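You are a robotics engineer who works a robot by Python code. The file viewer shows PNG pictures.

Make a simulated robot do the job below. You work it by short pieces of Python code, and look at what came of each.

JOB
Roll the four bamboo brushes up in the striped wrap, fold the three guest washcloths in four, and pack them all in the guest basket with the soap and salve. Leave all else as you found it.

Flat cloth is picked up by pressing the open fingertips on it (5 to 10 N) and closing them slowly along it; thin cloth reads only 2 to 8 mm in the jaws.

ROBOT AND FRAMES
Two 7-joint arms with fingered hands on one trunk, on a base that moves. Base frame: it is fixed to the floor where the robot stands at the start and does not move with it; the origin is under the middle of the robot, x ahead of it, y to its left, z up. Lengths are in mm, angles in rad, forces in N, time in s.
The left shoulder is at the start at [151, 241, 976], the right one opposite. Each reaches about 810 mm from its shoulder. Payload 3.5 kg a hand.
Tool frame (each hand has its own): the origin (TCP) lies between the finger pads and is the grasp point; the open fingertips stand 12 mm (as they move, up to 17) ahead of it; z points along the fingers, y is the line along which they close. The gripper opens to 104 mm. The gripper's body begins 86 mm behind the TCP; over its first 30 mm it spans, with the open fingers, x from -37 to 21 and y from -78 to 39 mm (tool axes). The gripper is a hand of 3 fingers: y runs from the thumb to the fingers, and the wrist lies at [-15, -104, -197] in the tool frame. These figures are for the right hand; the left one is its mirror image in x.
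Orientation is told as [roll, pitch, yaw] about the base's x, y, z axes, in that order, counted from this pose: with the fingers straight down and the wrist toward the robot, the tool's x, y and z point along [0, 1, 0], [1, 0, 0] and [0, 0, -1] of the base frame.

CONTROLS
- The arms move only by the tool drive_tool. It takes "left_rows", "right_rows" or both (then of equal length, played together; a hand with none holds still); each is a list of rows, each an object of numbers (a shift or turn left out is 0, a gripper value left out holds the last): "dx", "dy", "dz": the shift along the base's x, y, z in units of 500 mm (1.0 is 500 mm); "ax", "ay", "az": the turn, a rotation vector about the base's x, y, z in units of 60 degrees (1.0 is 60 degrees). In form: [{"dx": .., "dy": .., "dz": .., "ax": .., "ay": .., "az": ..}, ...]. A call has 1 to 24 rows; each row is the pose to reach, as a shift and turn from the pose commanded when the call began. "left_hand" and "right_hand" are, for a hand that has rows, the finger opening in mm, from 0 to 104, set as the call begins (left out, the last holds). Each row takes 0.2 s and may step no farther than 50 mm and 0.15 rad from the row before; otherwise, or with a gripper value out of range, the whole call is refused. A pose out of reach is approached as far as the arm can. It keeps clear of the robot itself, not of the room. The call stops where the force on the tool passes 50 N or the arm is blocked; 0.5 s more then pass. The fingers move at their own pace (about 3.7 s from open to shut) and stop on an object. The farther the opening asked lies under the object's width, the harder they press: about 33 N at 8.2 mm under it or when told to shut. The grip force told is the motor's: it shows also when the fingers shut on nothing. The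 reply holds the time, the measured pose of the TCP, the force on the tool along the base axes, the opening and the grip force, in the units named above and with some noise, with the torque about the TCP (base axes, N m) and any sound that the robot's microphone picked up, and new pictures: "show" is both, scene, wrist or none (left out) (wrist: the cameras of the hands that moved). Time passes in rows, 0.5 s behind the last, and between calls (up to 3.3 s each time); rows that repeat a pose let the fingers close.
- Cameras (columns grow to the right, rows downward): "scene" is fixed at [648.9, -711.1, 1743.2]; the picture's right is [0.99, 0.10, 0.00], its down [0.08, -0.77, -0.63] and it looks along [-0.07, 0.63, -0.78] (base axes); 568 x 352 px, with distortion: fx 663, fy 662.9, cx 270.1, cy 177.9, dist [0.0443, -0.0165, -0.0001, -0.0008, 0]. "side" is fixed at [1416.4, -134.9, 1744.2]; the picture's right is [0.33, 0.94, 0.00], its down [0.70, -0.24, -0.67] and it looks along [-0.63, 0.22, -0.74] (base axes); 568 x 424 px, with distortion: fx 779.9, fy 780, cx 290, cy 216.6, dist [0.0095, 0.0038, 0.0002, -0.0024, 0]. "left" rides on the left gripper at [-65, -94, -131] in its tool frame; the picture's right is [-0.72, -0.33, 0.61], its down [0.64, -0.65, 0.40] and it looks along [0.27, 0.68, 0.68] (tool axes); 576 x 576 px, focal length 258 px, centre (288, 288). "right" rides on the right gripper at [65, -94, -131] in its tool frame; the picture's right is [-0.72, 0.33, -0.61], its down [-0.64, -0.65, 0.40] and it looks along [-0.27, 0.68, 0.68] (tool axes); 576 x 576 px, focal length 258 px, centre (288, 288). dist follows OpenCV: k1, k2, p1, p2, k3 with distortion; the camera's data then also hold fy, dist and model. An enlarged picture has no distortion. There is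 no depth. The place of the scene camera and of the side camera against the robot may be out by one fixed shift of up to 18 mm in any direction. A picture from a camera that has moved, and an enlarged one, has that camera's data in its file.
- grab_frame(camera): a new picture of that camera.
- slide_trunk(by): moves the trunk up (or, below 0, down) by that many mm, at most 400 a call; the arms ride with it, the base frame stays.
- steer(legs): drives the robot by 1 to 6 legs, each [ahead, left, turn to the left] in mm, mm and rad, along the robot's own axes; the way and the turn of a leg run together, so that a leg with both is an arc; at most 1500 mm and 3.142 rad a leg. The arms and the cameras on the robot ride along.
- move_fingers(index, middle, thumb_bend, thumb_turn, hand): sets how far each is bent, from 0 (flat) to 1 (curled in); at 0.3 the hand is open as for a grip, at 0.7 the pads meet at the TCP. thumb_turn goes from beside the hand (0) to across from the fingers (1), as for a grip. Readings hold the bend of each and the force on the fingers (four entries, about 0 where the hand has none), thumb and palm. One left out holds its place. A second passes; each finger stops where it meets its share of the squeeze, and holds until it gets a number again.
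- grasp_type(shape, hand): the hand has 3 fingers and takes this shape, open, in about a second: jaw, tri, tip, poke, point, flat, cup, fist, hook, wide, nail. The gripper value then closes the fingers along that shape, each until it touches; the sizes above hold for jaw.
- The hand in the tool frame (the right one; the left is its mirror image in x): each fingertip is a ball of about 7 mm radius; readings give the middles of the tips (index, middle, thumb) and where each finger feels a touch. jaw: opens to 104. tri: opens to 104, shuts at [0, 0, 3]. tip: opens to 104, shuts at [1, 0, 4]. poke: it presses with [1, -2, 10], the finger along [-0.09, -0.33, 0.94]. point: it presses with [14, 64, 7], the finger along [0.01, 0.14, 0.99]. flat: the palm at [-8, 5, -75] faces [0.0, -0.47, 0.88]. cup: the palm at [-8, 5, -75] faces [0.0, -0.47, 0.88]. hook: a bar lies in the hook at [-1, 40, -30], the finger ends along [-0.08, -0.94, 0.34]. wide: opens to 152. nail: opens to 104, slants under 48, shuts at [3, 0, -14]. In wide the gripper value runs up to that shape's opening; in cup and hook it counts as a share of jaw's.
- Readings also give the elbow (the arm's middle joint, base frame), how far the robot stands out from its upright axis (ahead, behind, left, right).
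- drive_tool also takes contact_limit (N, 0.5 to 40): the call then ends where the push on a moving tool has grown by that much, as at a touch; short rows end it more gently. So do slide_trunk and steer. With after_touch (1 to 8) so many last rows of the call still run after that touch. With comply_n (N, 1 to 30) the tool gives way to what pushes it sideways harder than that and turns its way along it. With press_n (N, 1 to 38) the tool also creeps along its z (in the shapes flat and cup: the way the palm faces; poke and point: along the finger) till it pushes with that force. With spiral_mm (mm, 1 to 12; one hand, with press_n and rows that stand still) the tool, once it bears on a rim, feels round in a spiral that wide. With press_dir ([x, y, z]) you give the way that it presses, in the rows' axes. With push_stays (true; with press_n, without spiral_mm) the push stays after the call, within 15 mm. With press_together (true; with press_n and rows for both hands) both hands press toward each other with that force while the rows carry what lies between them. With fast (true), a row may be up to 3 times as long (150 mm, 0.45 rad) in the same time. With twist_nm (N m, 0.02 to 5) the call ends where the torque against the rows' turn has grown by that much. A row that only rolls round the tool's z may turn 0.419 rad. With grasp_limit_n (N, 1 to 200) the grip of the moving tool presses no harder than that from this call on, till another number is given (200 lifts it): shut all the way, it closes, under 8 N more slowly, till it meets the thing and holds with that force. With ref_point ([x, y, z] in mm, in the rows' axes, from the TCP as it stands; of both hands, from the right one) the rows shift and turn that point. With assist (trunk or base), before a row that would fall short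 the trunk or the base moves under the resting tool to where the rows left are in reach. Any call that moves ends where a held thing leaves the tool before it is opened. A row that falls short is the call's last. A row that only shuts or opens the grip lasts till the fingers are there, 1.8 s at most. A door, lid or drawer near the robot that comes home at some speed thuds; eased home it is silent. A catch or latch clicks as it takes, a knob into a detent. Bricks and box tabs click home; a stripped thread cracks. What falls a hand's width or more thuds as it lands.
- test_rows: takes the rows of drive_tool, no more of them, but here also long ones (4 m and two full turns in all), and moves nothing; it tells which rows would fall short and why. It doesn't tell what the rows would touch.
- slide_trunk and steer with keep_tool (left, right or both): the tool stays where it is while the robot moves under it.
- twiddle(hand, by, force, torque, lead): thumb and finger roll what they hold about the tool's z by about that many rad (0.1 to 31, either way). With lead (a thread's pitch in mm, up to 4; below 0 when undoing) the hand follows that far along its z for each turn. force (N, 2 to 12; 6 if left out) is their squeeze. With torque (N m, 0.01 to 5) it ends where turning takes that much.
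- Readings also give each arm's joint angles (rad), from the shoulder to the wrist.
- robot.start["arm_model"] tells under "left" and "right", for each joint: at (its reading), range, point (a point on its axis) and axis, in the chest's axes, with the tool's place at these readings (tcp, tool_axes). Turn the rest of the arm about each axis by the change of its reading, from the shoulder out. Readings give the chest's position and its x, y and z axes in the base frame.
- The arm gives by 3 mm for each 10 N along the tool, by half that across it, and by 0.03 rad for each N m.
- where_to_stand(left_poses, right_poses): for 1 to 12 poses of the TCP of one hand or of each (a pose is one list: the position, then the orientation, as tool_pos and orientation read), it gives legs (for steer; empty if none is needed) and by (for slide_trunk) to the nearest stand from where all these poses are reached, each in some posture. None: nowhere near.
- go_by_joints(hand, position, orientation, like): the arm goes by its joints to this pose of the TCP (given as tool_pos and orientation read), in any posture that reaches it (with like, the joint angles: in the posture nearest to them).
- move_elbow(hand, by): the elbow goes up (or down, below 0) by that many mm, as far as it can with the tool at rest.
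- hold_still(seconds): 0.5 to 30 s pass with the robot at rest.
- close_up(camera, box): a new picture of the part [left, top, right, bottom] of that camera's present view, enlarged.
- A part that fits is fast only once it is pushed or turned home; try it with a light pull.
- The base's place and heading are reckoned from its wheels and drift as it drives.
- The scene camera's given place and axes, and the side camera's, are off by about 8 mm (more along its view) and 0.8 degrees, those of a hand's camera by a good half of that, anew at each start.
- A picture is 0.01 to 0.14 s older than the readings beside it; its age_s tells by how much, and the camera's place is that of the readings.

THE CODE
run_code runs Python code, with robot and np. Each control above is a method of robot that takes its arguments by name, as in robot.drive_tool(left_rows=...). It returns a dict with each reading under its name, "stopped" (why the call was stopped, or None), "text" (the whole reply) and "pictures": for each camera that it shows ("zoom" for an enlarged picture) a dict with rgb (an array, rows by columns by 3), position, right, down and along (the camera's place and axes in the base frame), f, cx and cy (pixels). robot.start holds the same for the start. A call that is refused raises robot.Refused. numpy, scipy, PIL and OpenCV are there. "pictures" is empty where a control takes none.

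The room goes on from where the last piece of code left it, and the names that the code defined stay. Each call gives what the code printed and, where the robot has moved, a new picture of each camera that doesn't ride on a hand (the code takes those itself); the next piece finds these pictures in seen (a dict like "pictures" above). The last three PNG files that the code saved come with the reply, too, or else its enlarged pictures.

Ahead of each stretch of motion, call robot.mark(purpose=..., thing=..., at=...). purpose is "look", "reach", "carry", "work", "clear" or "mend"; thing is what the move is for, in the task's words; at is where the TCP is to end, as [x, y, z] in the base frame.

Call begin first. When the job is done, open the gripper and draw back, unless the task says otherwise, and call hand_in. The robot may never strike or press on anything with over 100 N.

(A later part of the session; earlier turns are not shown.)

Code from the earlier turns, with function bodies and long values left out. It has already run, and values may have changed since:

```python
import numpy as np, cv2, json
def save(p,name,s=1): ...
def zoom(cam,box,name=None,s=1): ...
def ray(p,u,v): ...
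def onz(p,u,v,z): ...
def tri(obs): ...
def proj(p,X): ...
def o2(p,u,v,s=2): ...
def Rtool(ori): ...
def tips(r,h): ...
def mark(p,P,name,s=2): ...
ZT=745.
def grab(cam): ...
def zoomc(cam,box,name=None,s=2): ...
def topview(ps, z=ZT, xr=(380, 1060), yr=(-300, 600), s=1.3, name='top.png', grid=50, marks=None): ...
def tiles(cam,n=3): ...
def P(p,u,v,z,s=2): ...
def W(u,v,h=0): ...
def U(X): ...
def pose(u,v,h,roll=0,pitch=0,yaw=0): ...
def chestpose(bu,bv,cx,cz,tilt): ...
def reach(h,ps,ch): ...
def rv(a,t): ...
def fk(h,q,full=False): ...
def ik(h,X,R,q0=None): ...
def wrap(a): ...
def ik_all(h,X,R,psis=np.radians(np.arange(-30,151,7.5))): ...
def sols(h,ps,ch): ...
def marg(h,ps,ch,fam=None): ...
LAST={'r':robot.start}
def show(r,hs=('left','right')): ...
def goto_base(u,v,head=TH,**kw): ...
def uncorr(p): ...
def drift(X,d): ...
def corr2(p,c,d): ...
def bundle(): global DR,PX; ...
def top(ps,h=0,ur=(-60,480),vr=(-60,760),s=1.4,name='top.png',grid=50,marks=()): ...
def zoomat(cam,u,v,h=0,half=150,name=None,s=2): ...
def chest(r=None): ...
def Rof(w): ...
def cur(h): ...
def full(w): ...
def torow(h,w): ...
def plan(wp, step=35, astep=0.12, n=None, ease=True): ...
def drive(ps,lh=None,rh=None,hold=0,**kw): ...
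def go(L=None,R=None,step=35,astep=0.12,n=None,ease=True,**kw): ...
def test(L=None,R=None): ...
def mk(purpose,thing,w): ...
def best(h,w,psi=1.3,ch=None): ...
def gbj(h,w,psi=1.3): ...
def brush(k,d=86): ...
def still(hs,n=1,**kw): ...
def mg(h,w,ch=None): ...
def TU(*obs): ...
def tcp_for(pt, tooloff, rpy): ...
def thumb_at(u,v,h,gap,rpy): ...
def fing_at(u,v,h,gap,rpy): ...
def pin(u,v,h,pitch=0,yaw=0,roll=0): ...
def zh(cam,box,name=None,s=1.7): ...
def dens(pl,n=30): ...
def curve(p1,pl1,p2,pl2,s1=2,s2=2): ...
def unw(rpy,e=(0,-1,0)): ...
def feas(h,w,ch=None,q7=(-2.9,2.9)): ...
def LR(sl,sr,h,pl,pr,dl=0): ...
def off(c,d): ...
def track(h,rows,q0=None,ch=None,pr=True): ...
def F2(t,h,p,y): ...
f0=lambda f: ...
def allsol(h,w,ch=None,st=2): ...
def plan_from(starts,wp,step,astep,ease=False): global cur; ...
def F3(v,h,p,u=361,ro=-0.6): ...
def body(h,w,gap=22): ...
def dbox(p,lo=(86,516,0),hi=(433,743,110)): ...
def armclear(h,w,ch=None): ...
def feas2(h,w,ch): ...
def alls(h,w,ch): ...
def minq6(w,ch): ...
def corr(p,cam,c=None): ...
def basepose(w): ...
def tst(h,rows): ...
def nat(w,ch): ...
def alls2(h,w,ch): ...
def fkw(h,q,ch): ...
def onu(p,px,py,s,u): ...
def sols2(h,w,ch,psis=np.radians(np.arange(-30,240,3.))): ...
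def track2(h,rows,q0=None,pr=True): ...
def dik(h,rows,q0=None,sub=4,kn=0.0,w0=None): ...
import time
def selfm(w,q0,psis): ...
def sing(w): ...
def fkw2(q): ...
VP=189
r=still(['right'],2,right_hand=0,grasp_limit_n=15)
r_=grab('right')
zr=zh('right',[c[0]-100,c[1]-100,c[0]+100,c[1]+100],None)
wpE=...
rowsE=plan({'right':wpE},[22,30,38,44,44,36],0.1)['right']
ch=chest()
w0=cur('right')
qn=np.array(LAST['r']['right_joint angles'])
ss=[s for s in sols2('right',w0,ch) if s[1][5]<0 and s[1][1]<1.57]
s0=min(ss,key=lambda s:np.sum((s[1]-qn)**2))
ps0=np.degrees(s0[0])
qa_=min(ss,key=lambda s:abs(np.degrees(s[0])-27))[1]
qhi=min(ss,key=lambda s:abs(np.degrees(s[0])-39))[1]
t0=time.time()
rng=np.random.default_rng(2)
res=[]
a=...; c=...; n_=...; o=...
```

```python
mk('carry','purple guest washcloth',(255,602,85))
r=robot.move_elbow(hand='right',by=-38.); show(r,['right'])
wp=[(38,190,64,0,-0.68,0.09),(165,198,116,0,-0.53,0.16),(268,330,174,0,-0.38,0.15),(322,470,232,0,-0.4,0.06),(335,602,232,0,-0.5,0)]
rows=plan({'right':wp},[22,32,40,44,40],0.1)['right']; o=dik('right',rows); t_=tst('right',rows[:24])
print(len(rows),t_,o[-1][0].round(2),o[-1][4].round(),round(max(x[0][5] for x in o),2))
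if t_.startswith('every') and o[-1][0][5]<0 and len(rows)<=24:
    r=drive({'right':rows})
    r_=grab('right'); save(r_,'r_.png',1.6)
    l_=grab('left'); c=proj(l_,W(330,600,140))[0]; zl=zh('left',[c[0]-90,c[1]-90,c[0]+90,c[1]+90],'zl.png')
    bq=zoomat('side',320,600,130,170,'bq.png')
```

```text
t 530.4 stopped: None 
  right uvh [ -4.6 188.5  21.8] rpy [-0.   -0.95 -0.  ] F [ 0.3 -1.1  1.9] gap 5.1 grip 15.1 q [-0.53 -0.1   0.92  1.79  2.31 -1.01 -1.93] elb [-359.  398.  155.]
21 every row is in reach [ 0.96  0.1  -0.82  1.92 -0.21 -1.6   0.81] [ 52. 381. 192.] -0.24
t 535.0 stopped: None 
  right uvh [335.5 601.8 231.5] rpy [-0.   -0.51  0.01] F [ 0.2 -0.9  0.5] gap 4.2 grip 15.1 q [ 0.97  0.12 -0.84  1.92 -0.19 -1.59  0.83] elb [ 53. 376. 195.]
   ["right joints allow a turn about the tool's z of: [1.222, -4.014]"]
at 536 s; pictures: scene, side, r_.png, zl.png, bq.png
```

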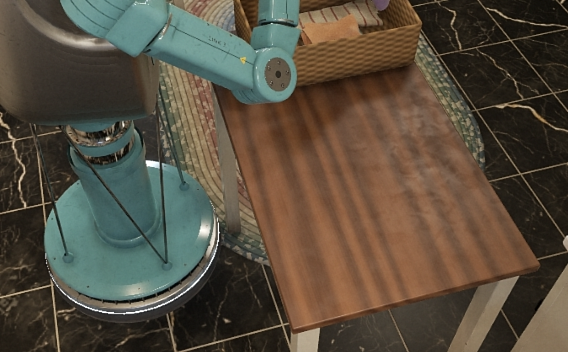

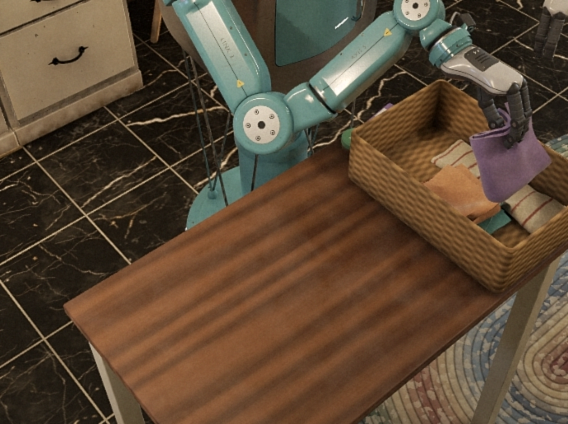

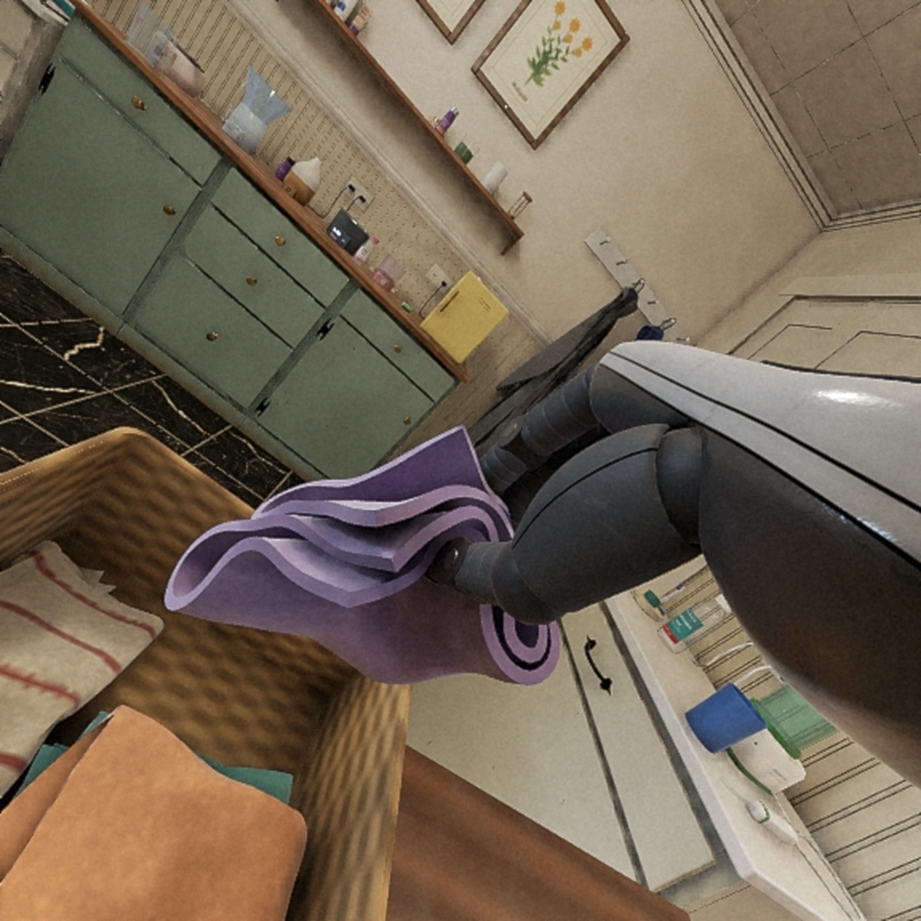

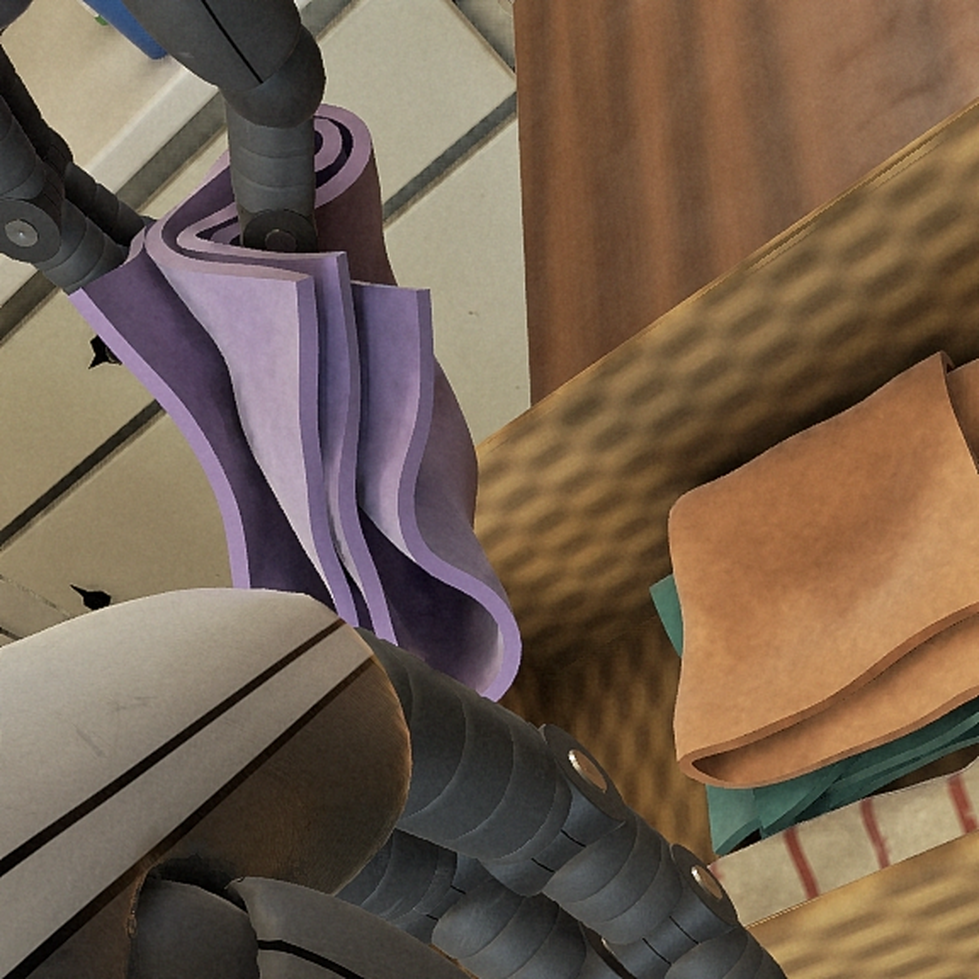

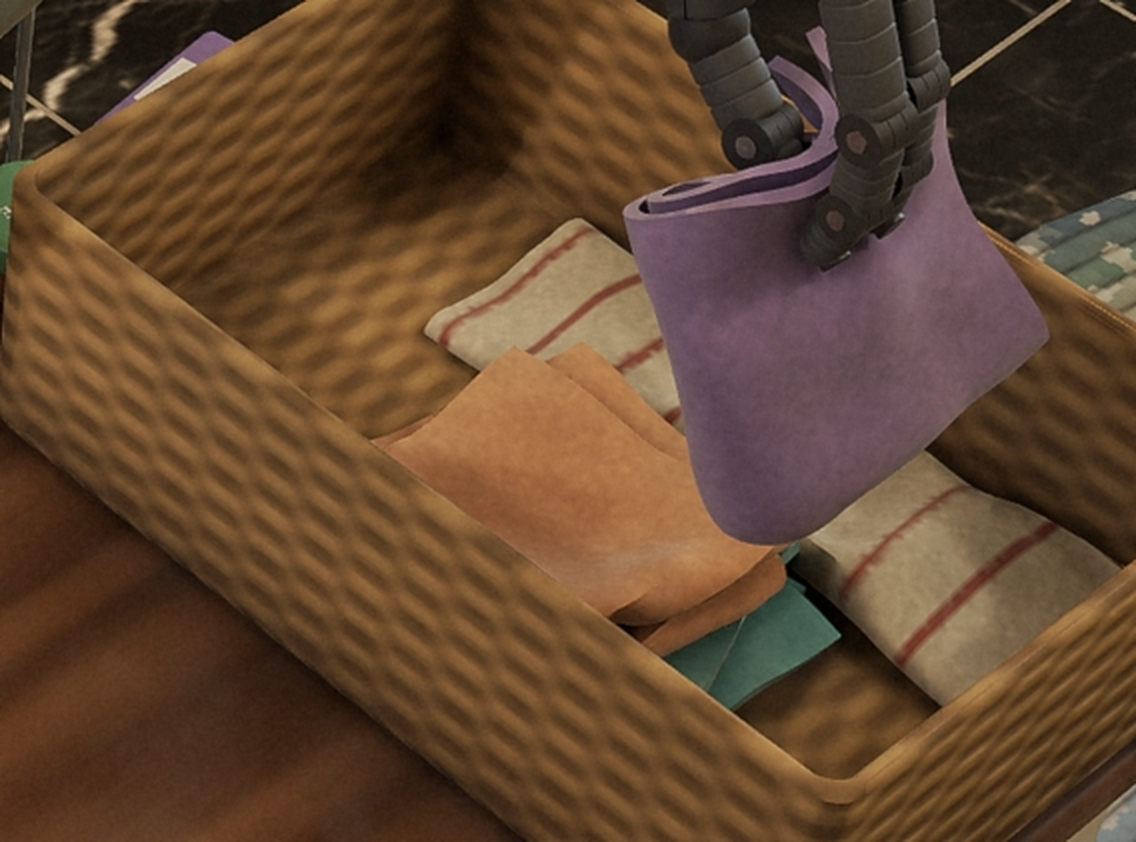

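```python
print('bottom spine end',TU((r_,168,606,1.6),(zl,508,690,1.7)))
print('top spine end',TU((r_,256,512,1.6),(bq,1048,335,2)))
print('loop bottom',TU((r_,390,682,1.6),(bq,750,540,2)))
print('outer loop top',TU((r_,545,680,1.6),(bq,625,212,2)))
print('L4 corner',TU((r_,349,604,1.6),(zl,430,291,1.7)),'L1 corner',TU((r_,463,428,1.6),(zl,72,291,1.7)))
print('orange: top spine end',TU((r_,120,708,1.6),(zl,680,760,1.7)),'loop far',TU((r_,302,818,1.6),(zl,675,502,1.7)),'L1 corner',TU((bq,514,346,2),(zl,979,610,1.7)),'loop near',TU((zl,942,353,1.7),(bq,385,450,2)))
def fore(o,rows):
    out=[]
    for x,w in zip(o,rows):
        wr=U(W(*w[:3])+Rof(w)@np.array([-15,-104,-197])); seg=x[4]+np.linspace(0,1,20)[:,None]*(wr-x[4]); out.append(round(float(dbox(seg,lo=(80,522,0),hi=(433,760,110)).min())))
    return out
wp=[(330,602,160,0,-0.55,0),(310,602,148,0,-0.56,0),(284,602,136,0,-0.56,0),(262,602,118,0,-0.55,0),(248,602,98,0,-0.54,0),(244,602,86,0,-0.54,0),(218,602,102,0,-0.47,0)]
rows=plan({'right':wp},[28,16,15,15,13,10,10],0.08)['right']; o=dik('right',rows); print(fore(o,rows),o[-1][0].round(2),o[-1][4].round())
```

```text
bottom spine end (array([325.4, 670.6, 133.8]), [3.8, 3.8])
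top spine end (array([371.7, 672.7, 156.6]), [4.1, 4.1])
loop bottom (array([354.5, 563. , 131.7]), [4.2, 4.2])
outer loop top (array([296.7, 557.3, 224.6]), [0.1, 0.1])
L4 corner (array([278.4, 634.4, 216.4]), [2.2, 2.2]) L1 corner (array([335.5, 634.1, 262.6]), [0.4, 0.4])
orange: top spine end (array([324.2, 657. ,  62.9]), [0.6, 0.6]) loop far (array([316.8, 554.5,  63.8]), [0.1, 0.1]) L1 corner (array([218.6, 646.1,  55.5]), [7.2, 7.2]) loop near (array([218.7, 565.4,  65.9]), [4.7, 4.7])
[145, 133, 122, 115, 110, 107, 105, 102, 99, 96, 93, 89, 91, 96, 104, 112] [ 0.58  0.25 -1.08  2.14 -0.52 -1.56  1.02] [-47. 342. 123.]
at 536 s; pictures: none, as the robot has not moved
```

```python
wp=[(327,598,166,0,-0.56,0),(305,598,154,0,-0.58,0),(278,599,141,0,-0.58,0),(254,600,120,0,-0.57,0),(238,600,96,0,-0.55,0),(233,600,81,0,-0.54,0)]
ps=plan({'right':wp},[26,16,15,15,13,10],0.08); o=dik('right',ps['right'])
t_=tst('right',list(ps['right'])+[(205,600,96,0,-0.46,0)]); print(len(ps['right']),t_,o[-1][0].round(2),o[-1][4].round(),min(fore(o,ps['right'])))
mk('carry','purple guest washcloth',wp[-1])
if t_.startswith('every'):
    r=drive(ps); print([U(t).round(0) for t in tips(r,'right')])
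    r_=grab('right'); save(r_,'r_.png',1.6)
    l_=grab('left'); c=proj(l_,W(265,600,70))[0]; zl=zh('left',[c[0]-78,c[1]-78,c[0]+78,c[1]+78],'zl.png')
    bq=zoomat('side',275,600,70,150,'bq.png')
```

```text
14 every row is in reach [ 0.56  0.28 -1.11  2.05 -0.61 -1.44  1.12] [-53. 332. 122.] 91
t 539.4 stopped: None 
  right uvh [232.4 600.5  80.9] rpy [-0.   -0.54 -0.  ] F [ 0.3 -1.1  1.4] gap 3.8 grip 15.3 q [ 0.55  0.27 -1.1   2.05 -0.61 -1.44  1.11] elb [-55. 333. 122.]
   ["right joints allow a turn about the tool's z of: [0.873, -5.411]"]
[array([242., 606.,  83.]), array([239., 589.,  78.]), array([222., 601.,  71.])]
at 540 s; pictures: scene, side, r_.png, zl.png, bq.png
```

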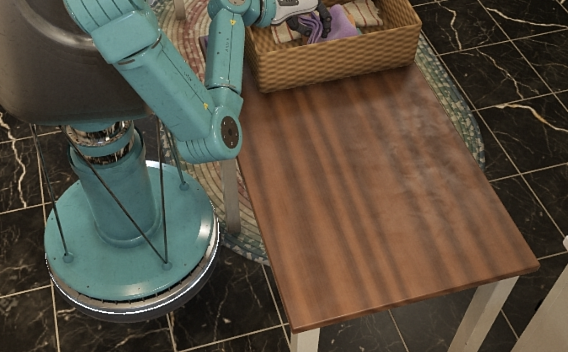

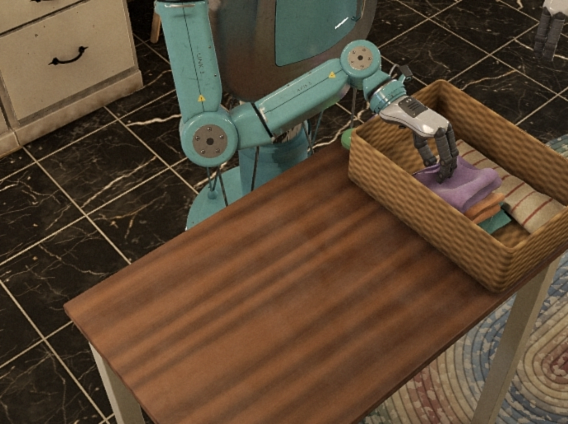

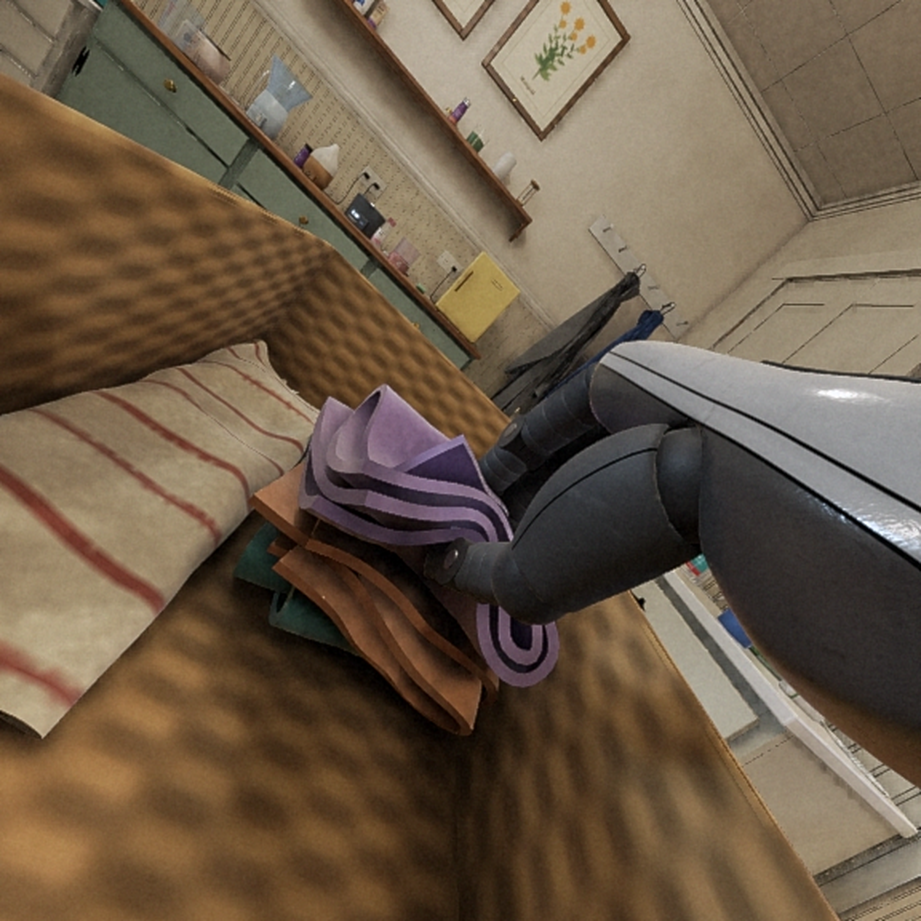

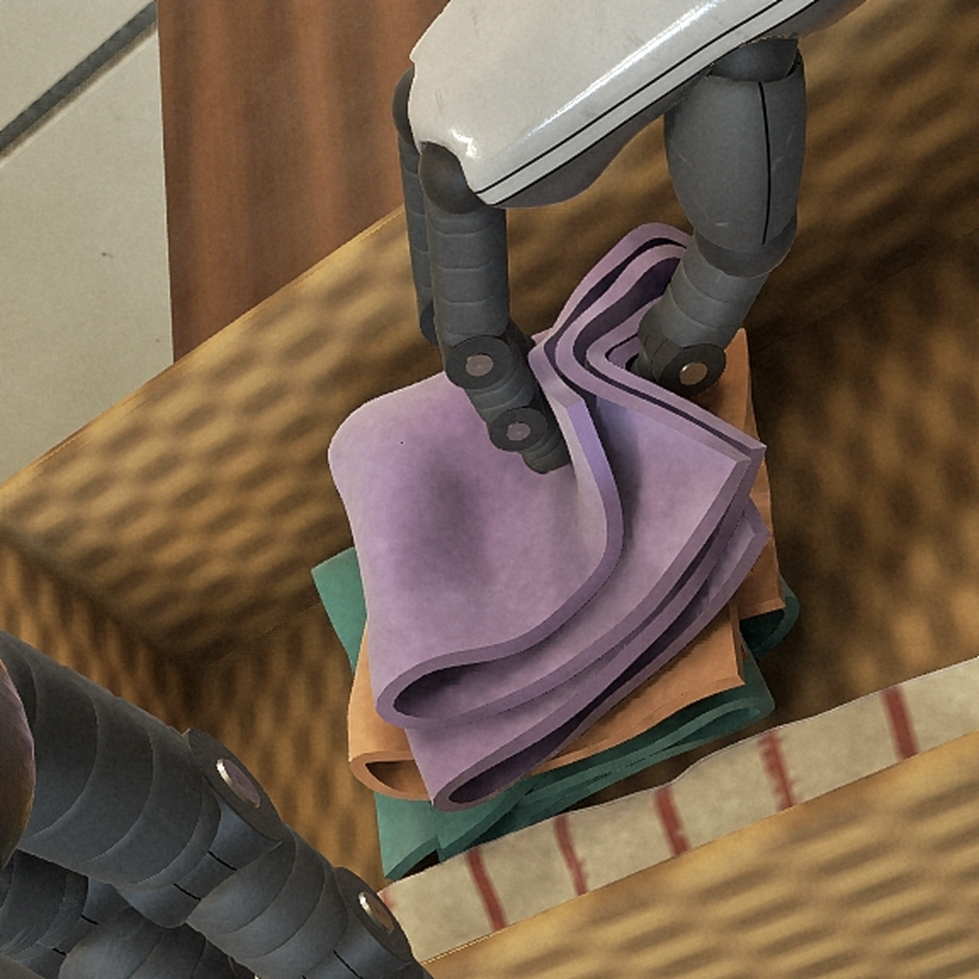

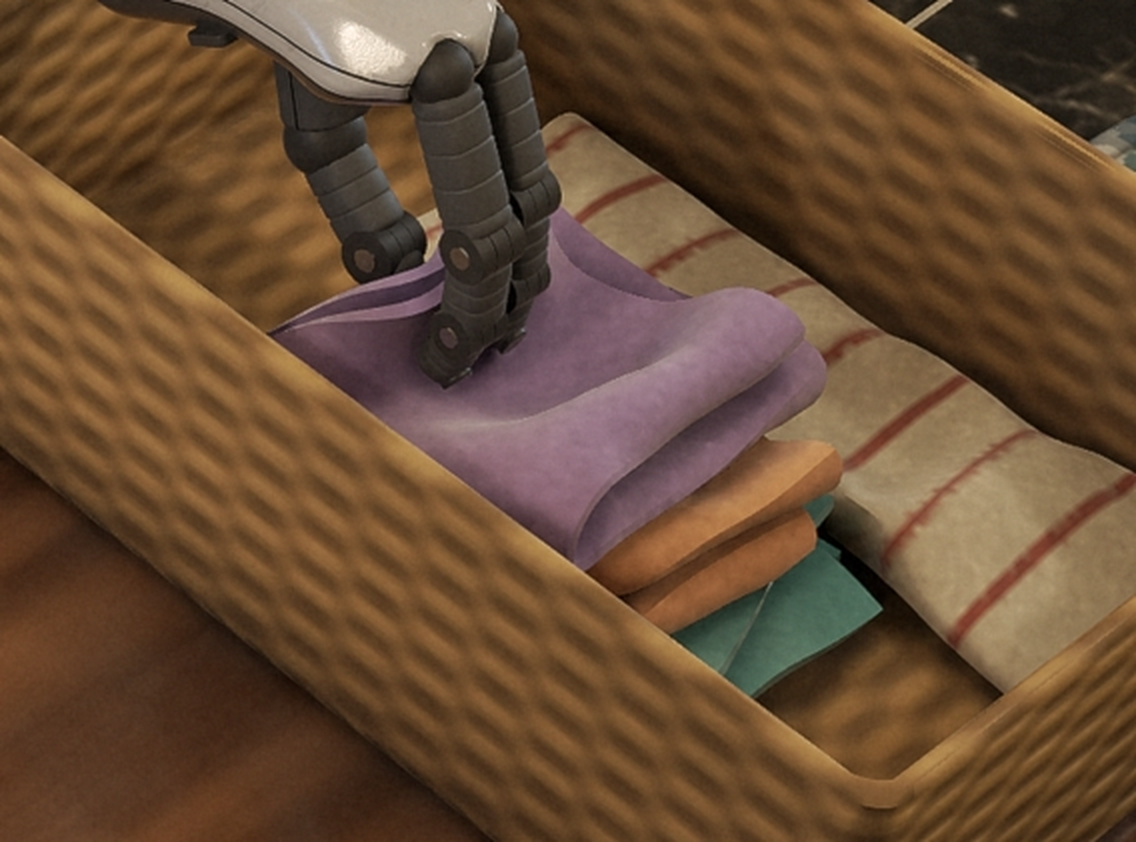

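```python
rows=[]
for i in range(1,12):
    g=min(62,4+5.6*i)
    rows.append(full(thumb_at(226-g*0.9,600.5,74+0.1*i,g,(0,-0.54+0.009*i,0))))
print(tst('right',rows),np.round(rows[0],1),np.round(rows[-1],1),body('right',rows[-1],62)['cam'])
mk('clear','purple guest washcloth',rows[-1])
r=drive({'right':rows},rh=62)
print([U(t).round(0) for t in tips(r,'right')], r['right_bend'])
r_=grab('right'); save(r_,'r_.png',1.6)
l_=grab('left'); c=proj(l_,W(255,600,70))[0]; zl=zh('left',[c[0]-78,c[1]-78,c[0]+78,c[1]+78],'zl.png')
bq=zoomat('side',265,600,70,150,'bq.png')
```

```text
every row is in reach [227.  600.5  82.9   0.   -0.5   0. ] [204.3 600.5  94.2   0.   -0.4   0. ] [[63.0, 666.0, 173.0]]
t 542.2 stopped: None 
  right uvh [204.2 600.3  93.7] rpy [ 0.   -0.44 -0.  ] F [ 0.3 -0.6  0.7] gap 62.7 grip 0.1 q [ 0.55  0.26 -1.09  2.16 -0.52 -1.58  1.03] elb [-55. 339. 121.]
   ["right joints allow a turn about the tool's z of: [0.873, -5.411]"]
[array([240., 607., 106.]), array([241., 589., 107.]), array([169., 600.,  74.])] [0.46, 0.46, 0.45, 1.0]
at 542 s; pictures: scene, side, r_.png, zl.png, bq.png
```

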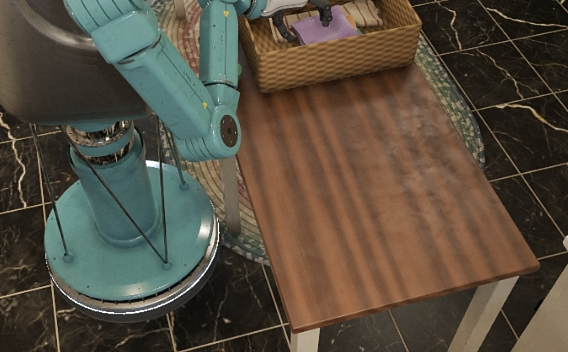

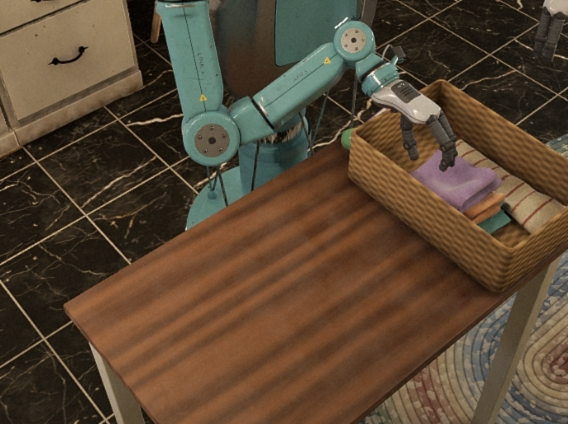

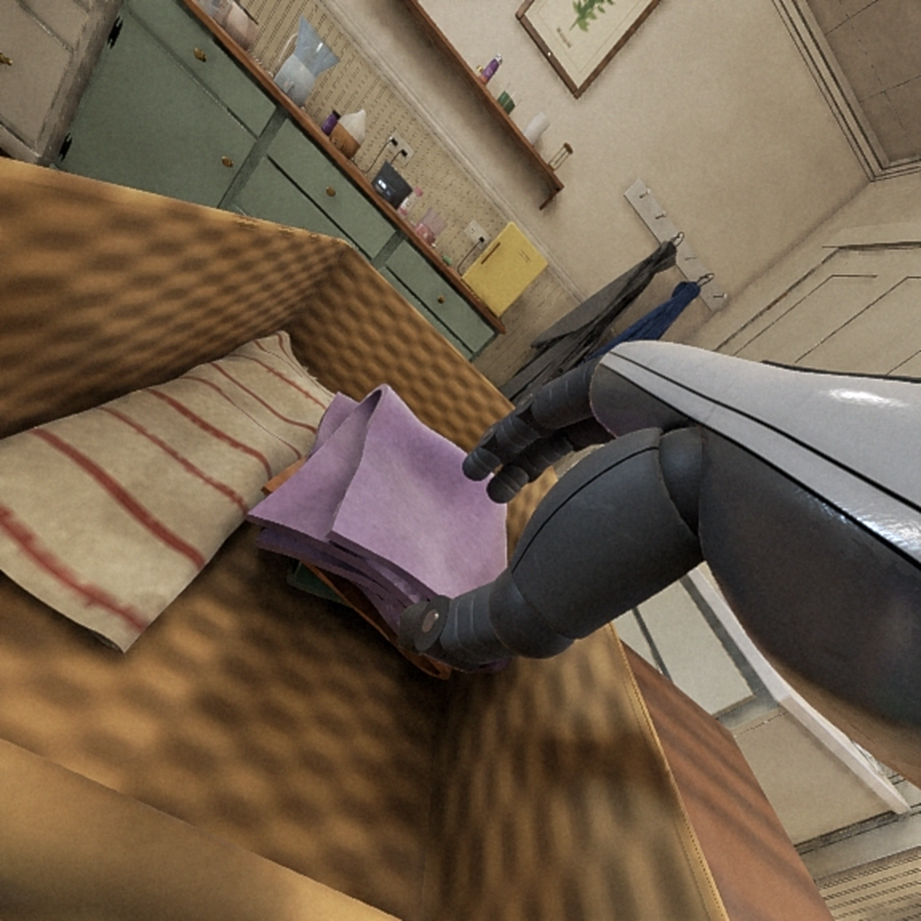

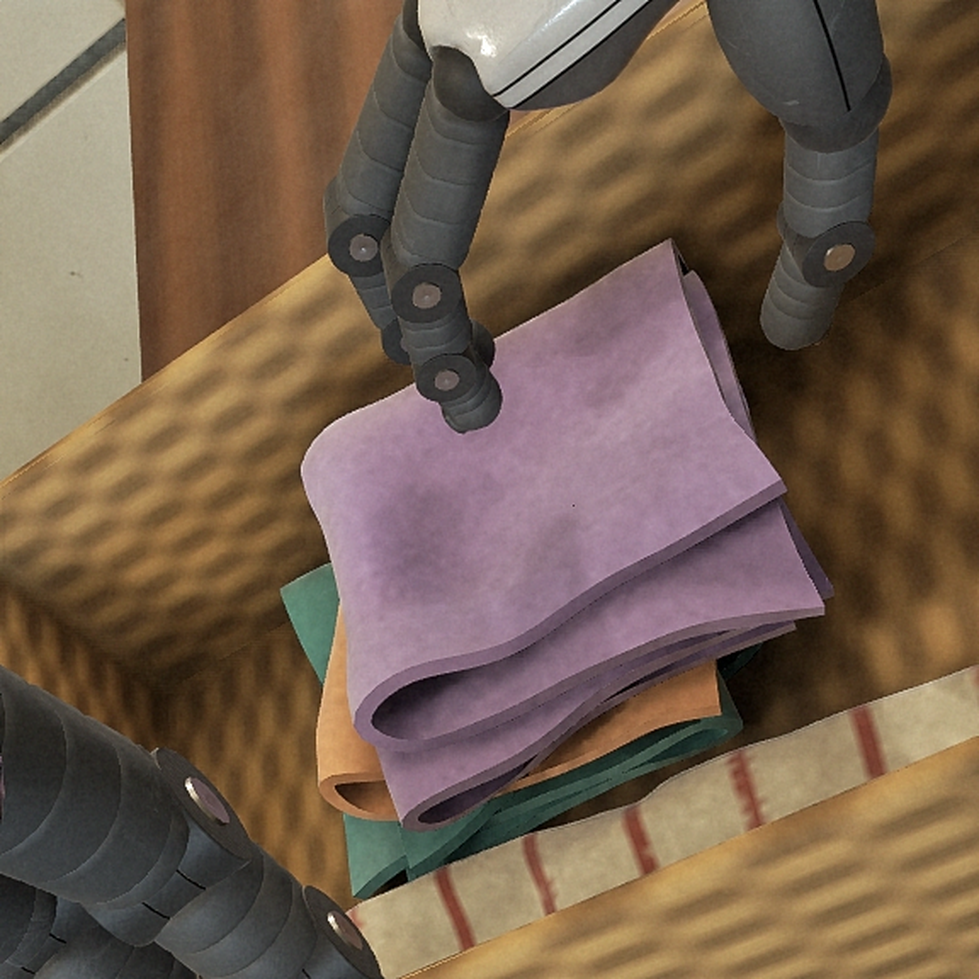

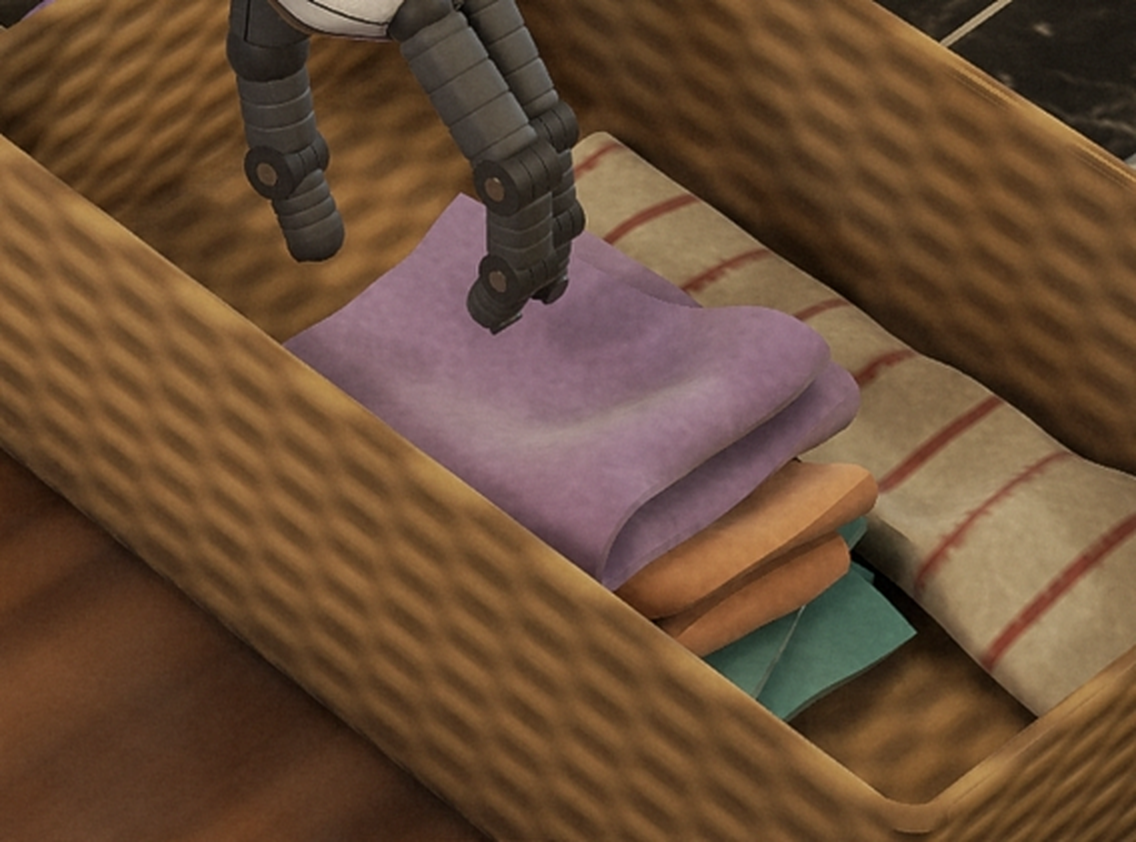

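```python
print('purple L2 corner',TU((r_,248,517,1.6),(zl,822,604,1.7)),'L1 corner',TU((r_,329,535,1.6),(zl,782,484,1.7)),'L3',TU((r_,258,541,1.6),(zl,832,590,1.7)))
print('purple top spine end',TU((r_,385,386,1.6),(zl,362,715,1.7)),'loop near',[U(P(zl,670,240,ZT+h,1.7)).round(0) for h in (70,80)])
print('roll near corner',U(P(r_,125,650,ZT+14,1.6)).round(0))
l_=grab('left'); save(l_,'l_.png',1.6)
c=proj(l_,W(45,640,20))[0]; zl2=zh('left',[c[0]-66,c[1]-66,c[0]+66,c[1]+66],'zl2.png')
bq=zoomat('side',140,640,60,170,'bq.png')
```

```text
purple L2 corner (array([187. , 667.7,  53.4]), [0.9, 0.9]) L1 corner (array([185.4, 643.1,  68.6]), [0.4, 0.4]) L3 (array([185.6, 660. ,  47.6]), [0.2, 0.2])
purple top spine end (array([293.1, 662. ,  86.9]), [0.7, 0.7]) loop near [array([195., 552.,  70.]), array([193., 564.,  80.])]
roll near corner [152. 669.  14.]
at 542 s; pictures: l_.png, zl2.png, bq.png
```

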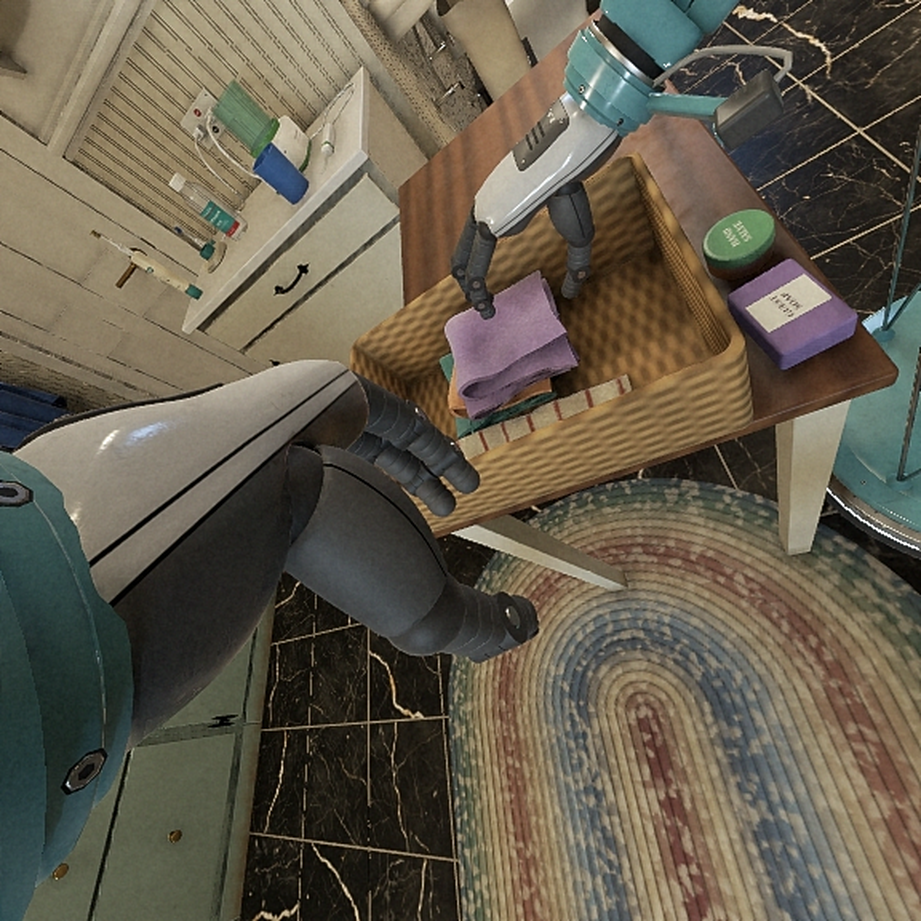

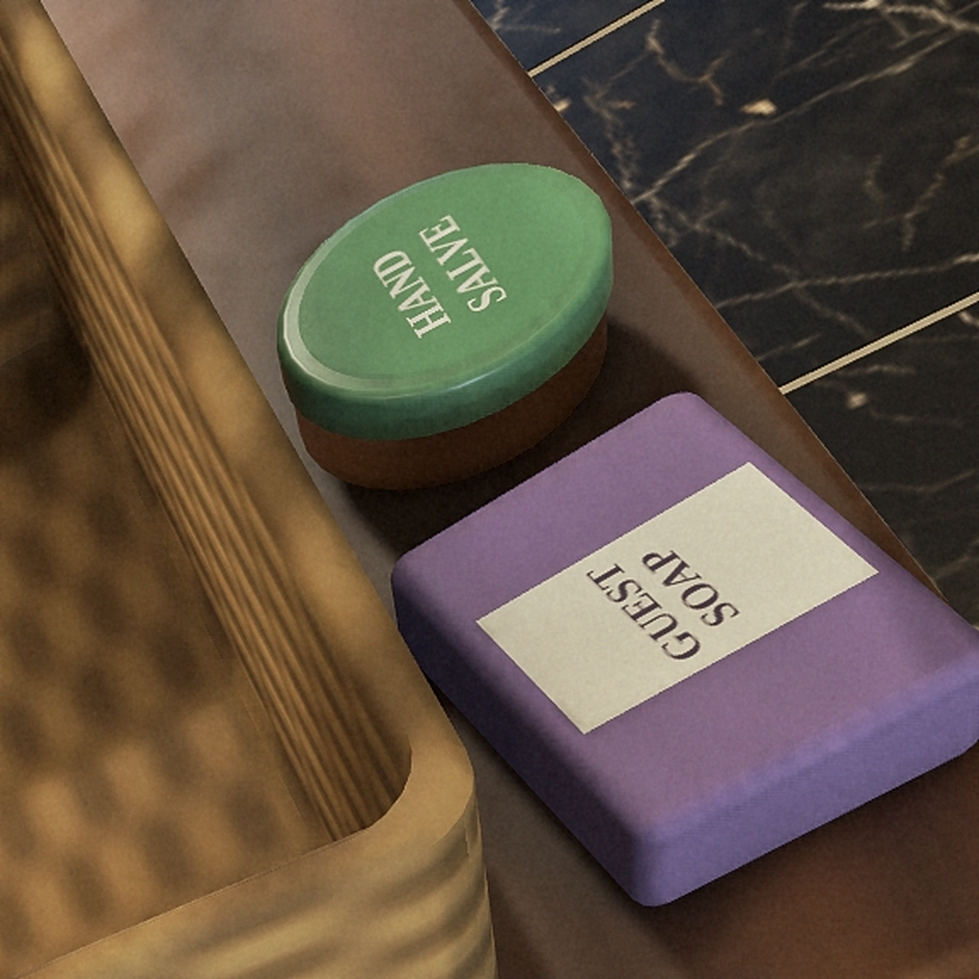

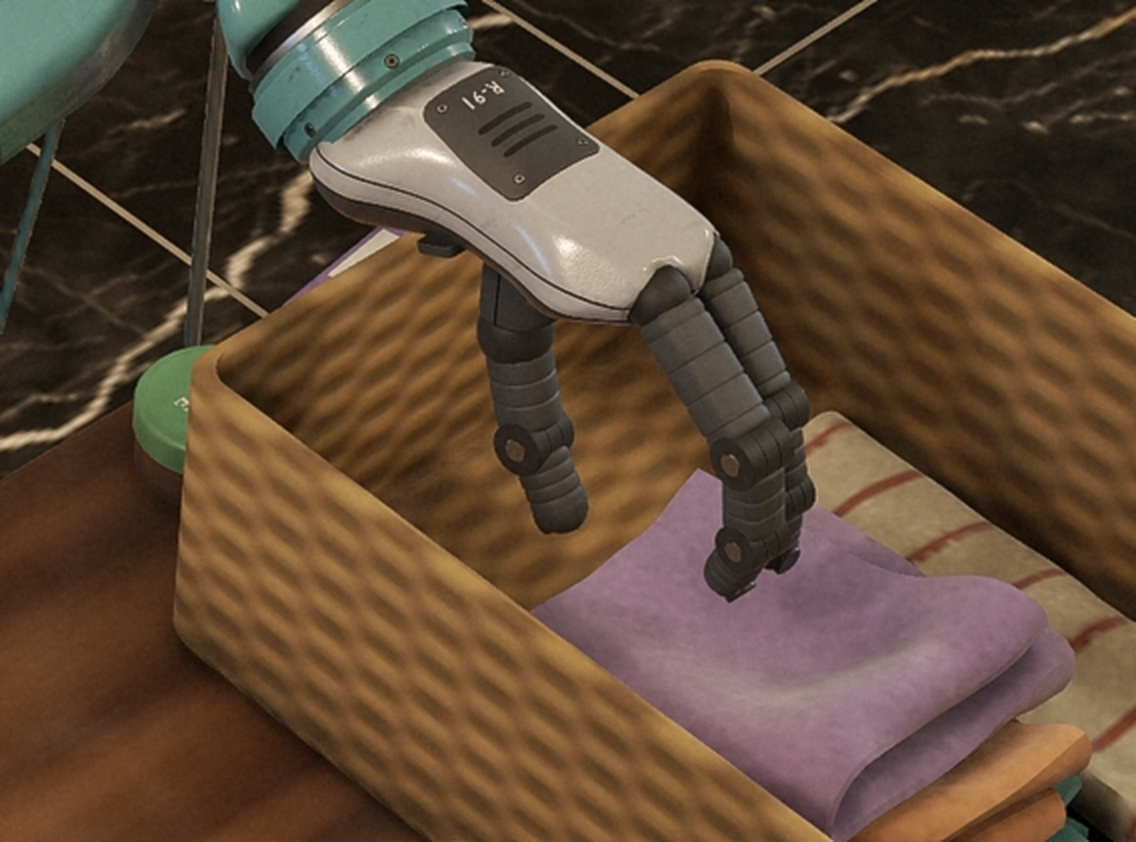

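```python
print('soap bottom corner',U(P(zl2,652,906,ZT+1.5,1.7)).round(1),[ (h,U(P(zl2,645,835,ZT+h,1.7)).round(1).tolist()) for h in (18,21,24,27)])
for h in (22,25):
    L=np.array([U(P(zl2,*px,ZT+h,1.7)) for px in [(477,622),(750,462),(877,572),(584,735)]]); print(h,L.round(1).tolist(),L.mean(0).round(1))
for nm,px in [('far-right',(393,570)),('near-right',(690,392)),('right mid',(540,470)),('left mid',(820,745))]: print(nm,U(P(zl2,*px,ZT+21,1.7)).round(1))
print('label corner tri',[TU((zl2,*px,1.7),(bq,329,275,2)) for px in [(750,462),(877,572)]])
print('tin text',TU((zl2,440,277,1.7),(bq,196,408,2)))
rim=[(277,335),(300,265),(400,188),(500,163),(590,183),(612,225),(560,330),(430,398),(330,398)]
for h in (25,28,31):
    Pp=np.array([U(P(zl2,*px,ZT+h,1.7))[:2] for px in rim]); A_=np.c_[2*Pp,np.ones(len(Pp))]; s_=np.linalg.lstsq(A_,(Pp**2).sum(1),rcond=None)[0]; print(h,s_[:2].round(1),round(np.sqrt(s_[2]+s_[0]**2+s_[1]**2),1))
Pp=np.array([U(P(zl2,*px,ZT+1.5,1.7))[:2] for px in [(325,472),(390,490),(470,472),(550,425),(600,365)]]); A_=np.c_[2*Pp,np.ones(len(Pp))]; s_=np.linalg.lstsq(A_,(Pp**2).sum(1),rcond=None)[0]; print('base',s_[:2].round(1),round(np.sqrt(s_[2]+s_[0]**2+s_[1]**2),1))
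for nm,p_,px,s in [('outer rim',zl2,(42,0),1.7),('outer rim',zl2,(260,385),1.7),('outer rim',zl2,(455,725),1.7),('inner rim',zl2,(385,690),1.7),('inner left',zl2,(300,855),1.7),('inner left',zl2,(80,945),1.7),('inner right',bq,(260,400),2),('inner right',bq,(520,600),2),('inner near',bq,(400,250),2),('inner near',bq,(620,125),2)]:
    print(nm,U(P(p_,*px,ZT+110,s)).round(1))
```

```text
soap bottom corner [ 51.6 718.4   1.5] [(18, [51.1, 714.6, 18.0]), (21, [51.8, 716.3, 21.0]), (24, [52.5, 718.0, 24.0]), (27, [53.1, 719.7, 27.0])]
22 [[56.6, 665.4, 22.0], [14.9, 658.6, 22.0], [10.4, 688.2, 22.0], [52.1, 695.1, 22.0]] [ 33.5 676.8  22. ]
25 [[57.3, 667.5, 25.0], [15.9, 660.8, 25.0], [11.4, 690.1, 25.0], [52.7, 697.0, 25.0]] [ 34.3 678.9  25. ]
far-right [ 63.  646.5  21. ]
near-right [ 15.5 639.2  21. ]
right mid [ 37.9 640.4  21. ]
left mid [ 27.6 712.8  21. ]
label corner tri [(array([ 16.6, 661.9,  26.2]), [0.3, 0.3]), (array([  4.1, 678.1,   7.6]), [1.3, 1.3])]
tin text (array([ 33.7, 588.7,  21.8]), [1.4, 1.4])
25 [ 36.8 593.5] 26.0
28 [ 37.6 596.4] 25.7
31 [ 38.4 599.2] 25.5
base [ 37.5 593.3] 25.3
outer rim [ 82.6 575.1 110. ]
outer rim [ 82.5 675.2 110. ]
outer rim [ 82.2 742.  110. ]
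inner rim [ 86.8 732.7 110. ]
inner left [103. 751. 110.]
inner left [130.2 750.8 110. ]
inner right [108.7 534.1 110. ]
inner right [213.7 531.7 110. ]
inner near [ 88.1 611.6 110. ]
inner near [ 90.3 704.3 110. ]
at 542 s; pictures: none, as the robot has not moved
```

```python
YS=1.724; so=(-0.08,0,YS); dS=np.array([np.cos(YS),np.sin(YS)]); cS=np.array([34.3,678.5])
hovS=(*(cS+2.5*dS),62,*so)
wp=[(200,602,142,0,-0.3,0.1),(140,630,160,-0.03,-0.12,0.8),(55,672,142,-0.07,0,1.55),(34,681,105,*so),hovS]
rows=plan({'right':wp},[26,35,35,25,22],0.13)['right']
rest=plan_from({'right':hovS},{'right':[(*cS,14,*so),(*cS,140,*so),(123,680,140,-0.08,0,1.57),(123,680,20,-0.08,0,1.57)]},40,0.13)['right']
ch=chest(); ss=[s for s in sols2('right',cur('right'),ch) if s[1][5]<0 and s[1][1]<1.57]
for eh in (121,170,220):
    q0=min(ss,key=lambda s:abs(U(s[3])[2]-eh))[1]
    o=dik('right',list(rows)+list(rest),q0=q0); f_=fore(o,list(rows)+list(rest))
    print(eh,len(rows),o[len(rows)-1][0].round(2),o[len(rows)-1][4].round(),o[-1][0].round(2),o[-1][4].round(),'fore',min(f_),'marg',round(min(x[2] for x in o),2),'step',round(max(x[1] for x in o),2))
print(tst('right',list(rows)+[(*cS,14,*so),(*cS,140,*so),(123,680,140,-0.08,0,1.57),(123,680,20,-0.08,0,1.57)]))
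```

```text
121 19 [ 0.31 -0.03 -0.72  2.18  0.56 -1.79 -0.74] [-114.  418.   99.] [ 0.42 -0.03 -0.62  1.87  0.57 -1.58 -0.8 ] [-80. 416. 108.] fore 75 marg 0.0 step 0.17
170 19 [ 1.05  0.39 -1.41  2.18  0.92 -1.16 -0.09] [ 50. 302. 210.] [ 1.03  0.38 -1.35  1.87  0.96 -1.03 -0.23] [ 48. 306. 206.] fore 105 marg 0.16 step 0.13
220 19 [ 1.3   0.4  -1.65  2.18  0.95 -0.96  0.08] [ 85. 300. 265.] [ 1.26  0.4  -1.62  1.87  1.03 -0.83 -0.07] [ 81. 301. 257.] fore 108 marg 0.16 step 0.13
every row is in reach
at 542 s; pictures: scene, side
```

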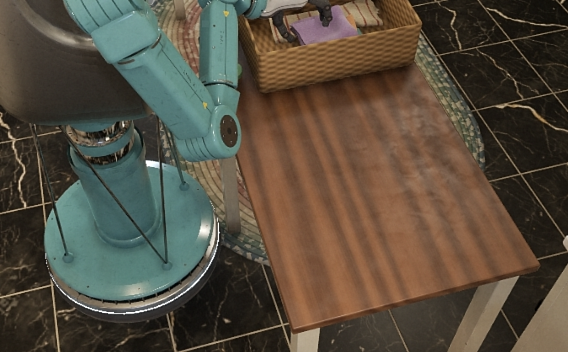

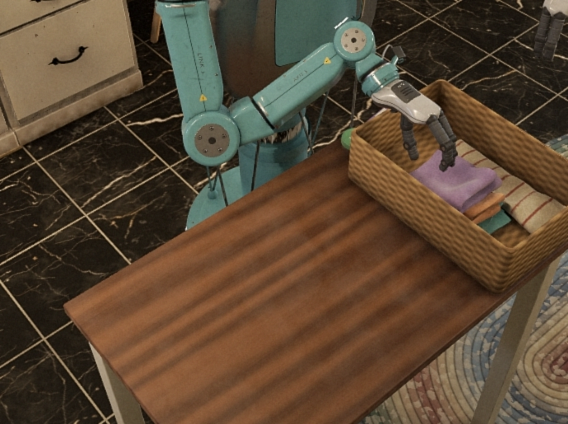

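```python
mk('reach','soap',(*cS,14))
r=robot.move_elbow(hand='right',by=65.); show(r,['right'])
rows=plan({'right':wp},[26,35,35,25,22],0.13)['right']; o=dik('right',rows); t_=tst('right',rows); print(t_,o[-1][0].round(2),o[-1][4].round(),min(fore(o,rows)))
if t_.startswith('every'):
    r=drive({'right':rows},rh=84)
    print([U(t).round(1) for t in tips(r,'right')], r['right_bend'])
    r_=grab('right'); save(r_,'r_.png',1.6)
    l_=grab('left'); c=proj(l_,W(40,660,40))[0]; zl2=zh('left',[c[0]-80,c[1]-80,c[0]+80,c[1]+80],'zl2.png')
    bp=zoomat('scene',40,640,40,150,'bp.png')
```

```text
t 543.5 stopped: None 
  right uvh [204.4 600.1  93.9] rpy [ 0.   -0.44 -0.  ] F [ 0.4 -0.5  0.6] gap 62.7 grip 0.1 q [ 0.94  0.37 -1.45  2.16 -0.3  -1.75  1.4 ] elb [ 28. 309. 183.]
every row is in reach [ 1.1   0.4  -1.46  2.18  0.93 -1.12 -0.05] [ 59. 301. 221.] 139
t 547.7 stopped: None 
  right uvh [ 34.1 680.4  61.7] rpy [-0.08  0.    1.72] F [ 0.1 -0.1  1.2] gap 84.8 grip 0.0 q [ 1.09  0.4  -1.45  2.17  0.93 -1.13 -0.05] elb [ 56. 301. 219.]
   ["right joints allow a turn about the tool's z of: [0.175, -3.491]"]
[array([ 21.1, 728.3,  57. ]), array([ 38.7, 731. ,  59.4]), array([ 41.3, 631.4,  58.6])] [0.38, 0.38, 0.37, 0.99]
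at 548 s; pictures: scene, side, r_.png, zl2.png, bp.png
```

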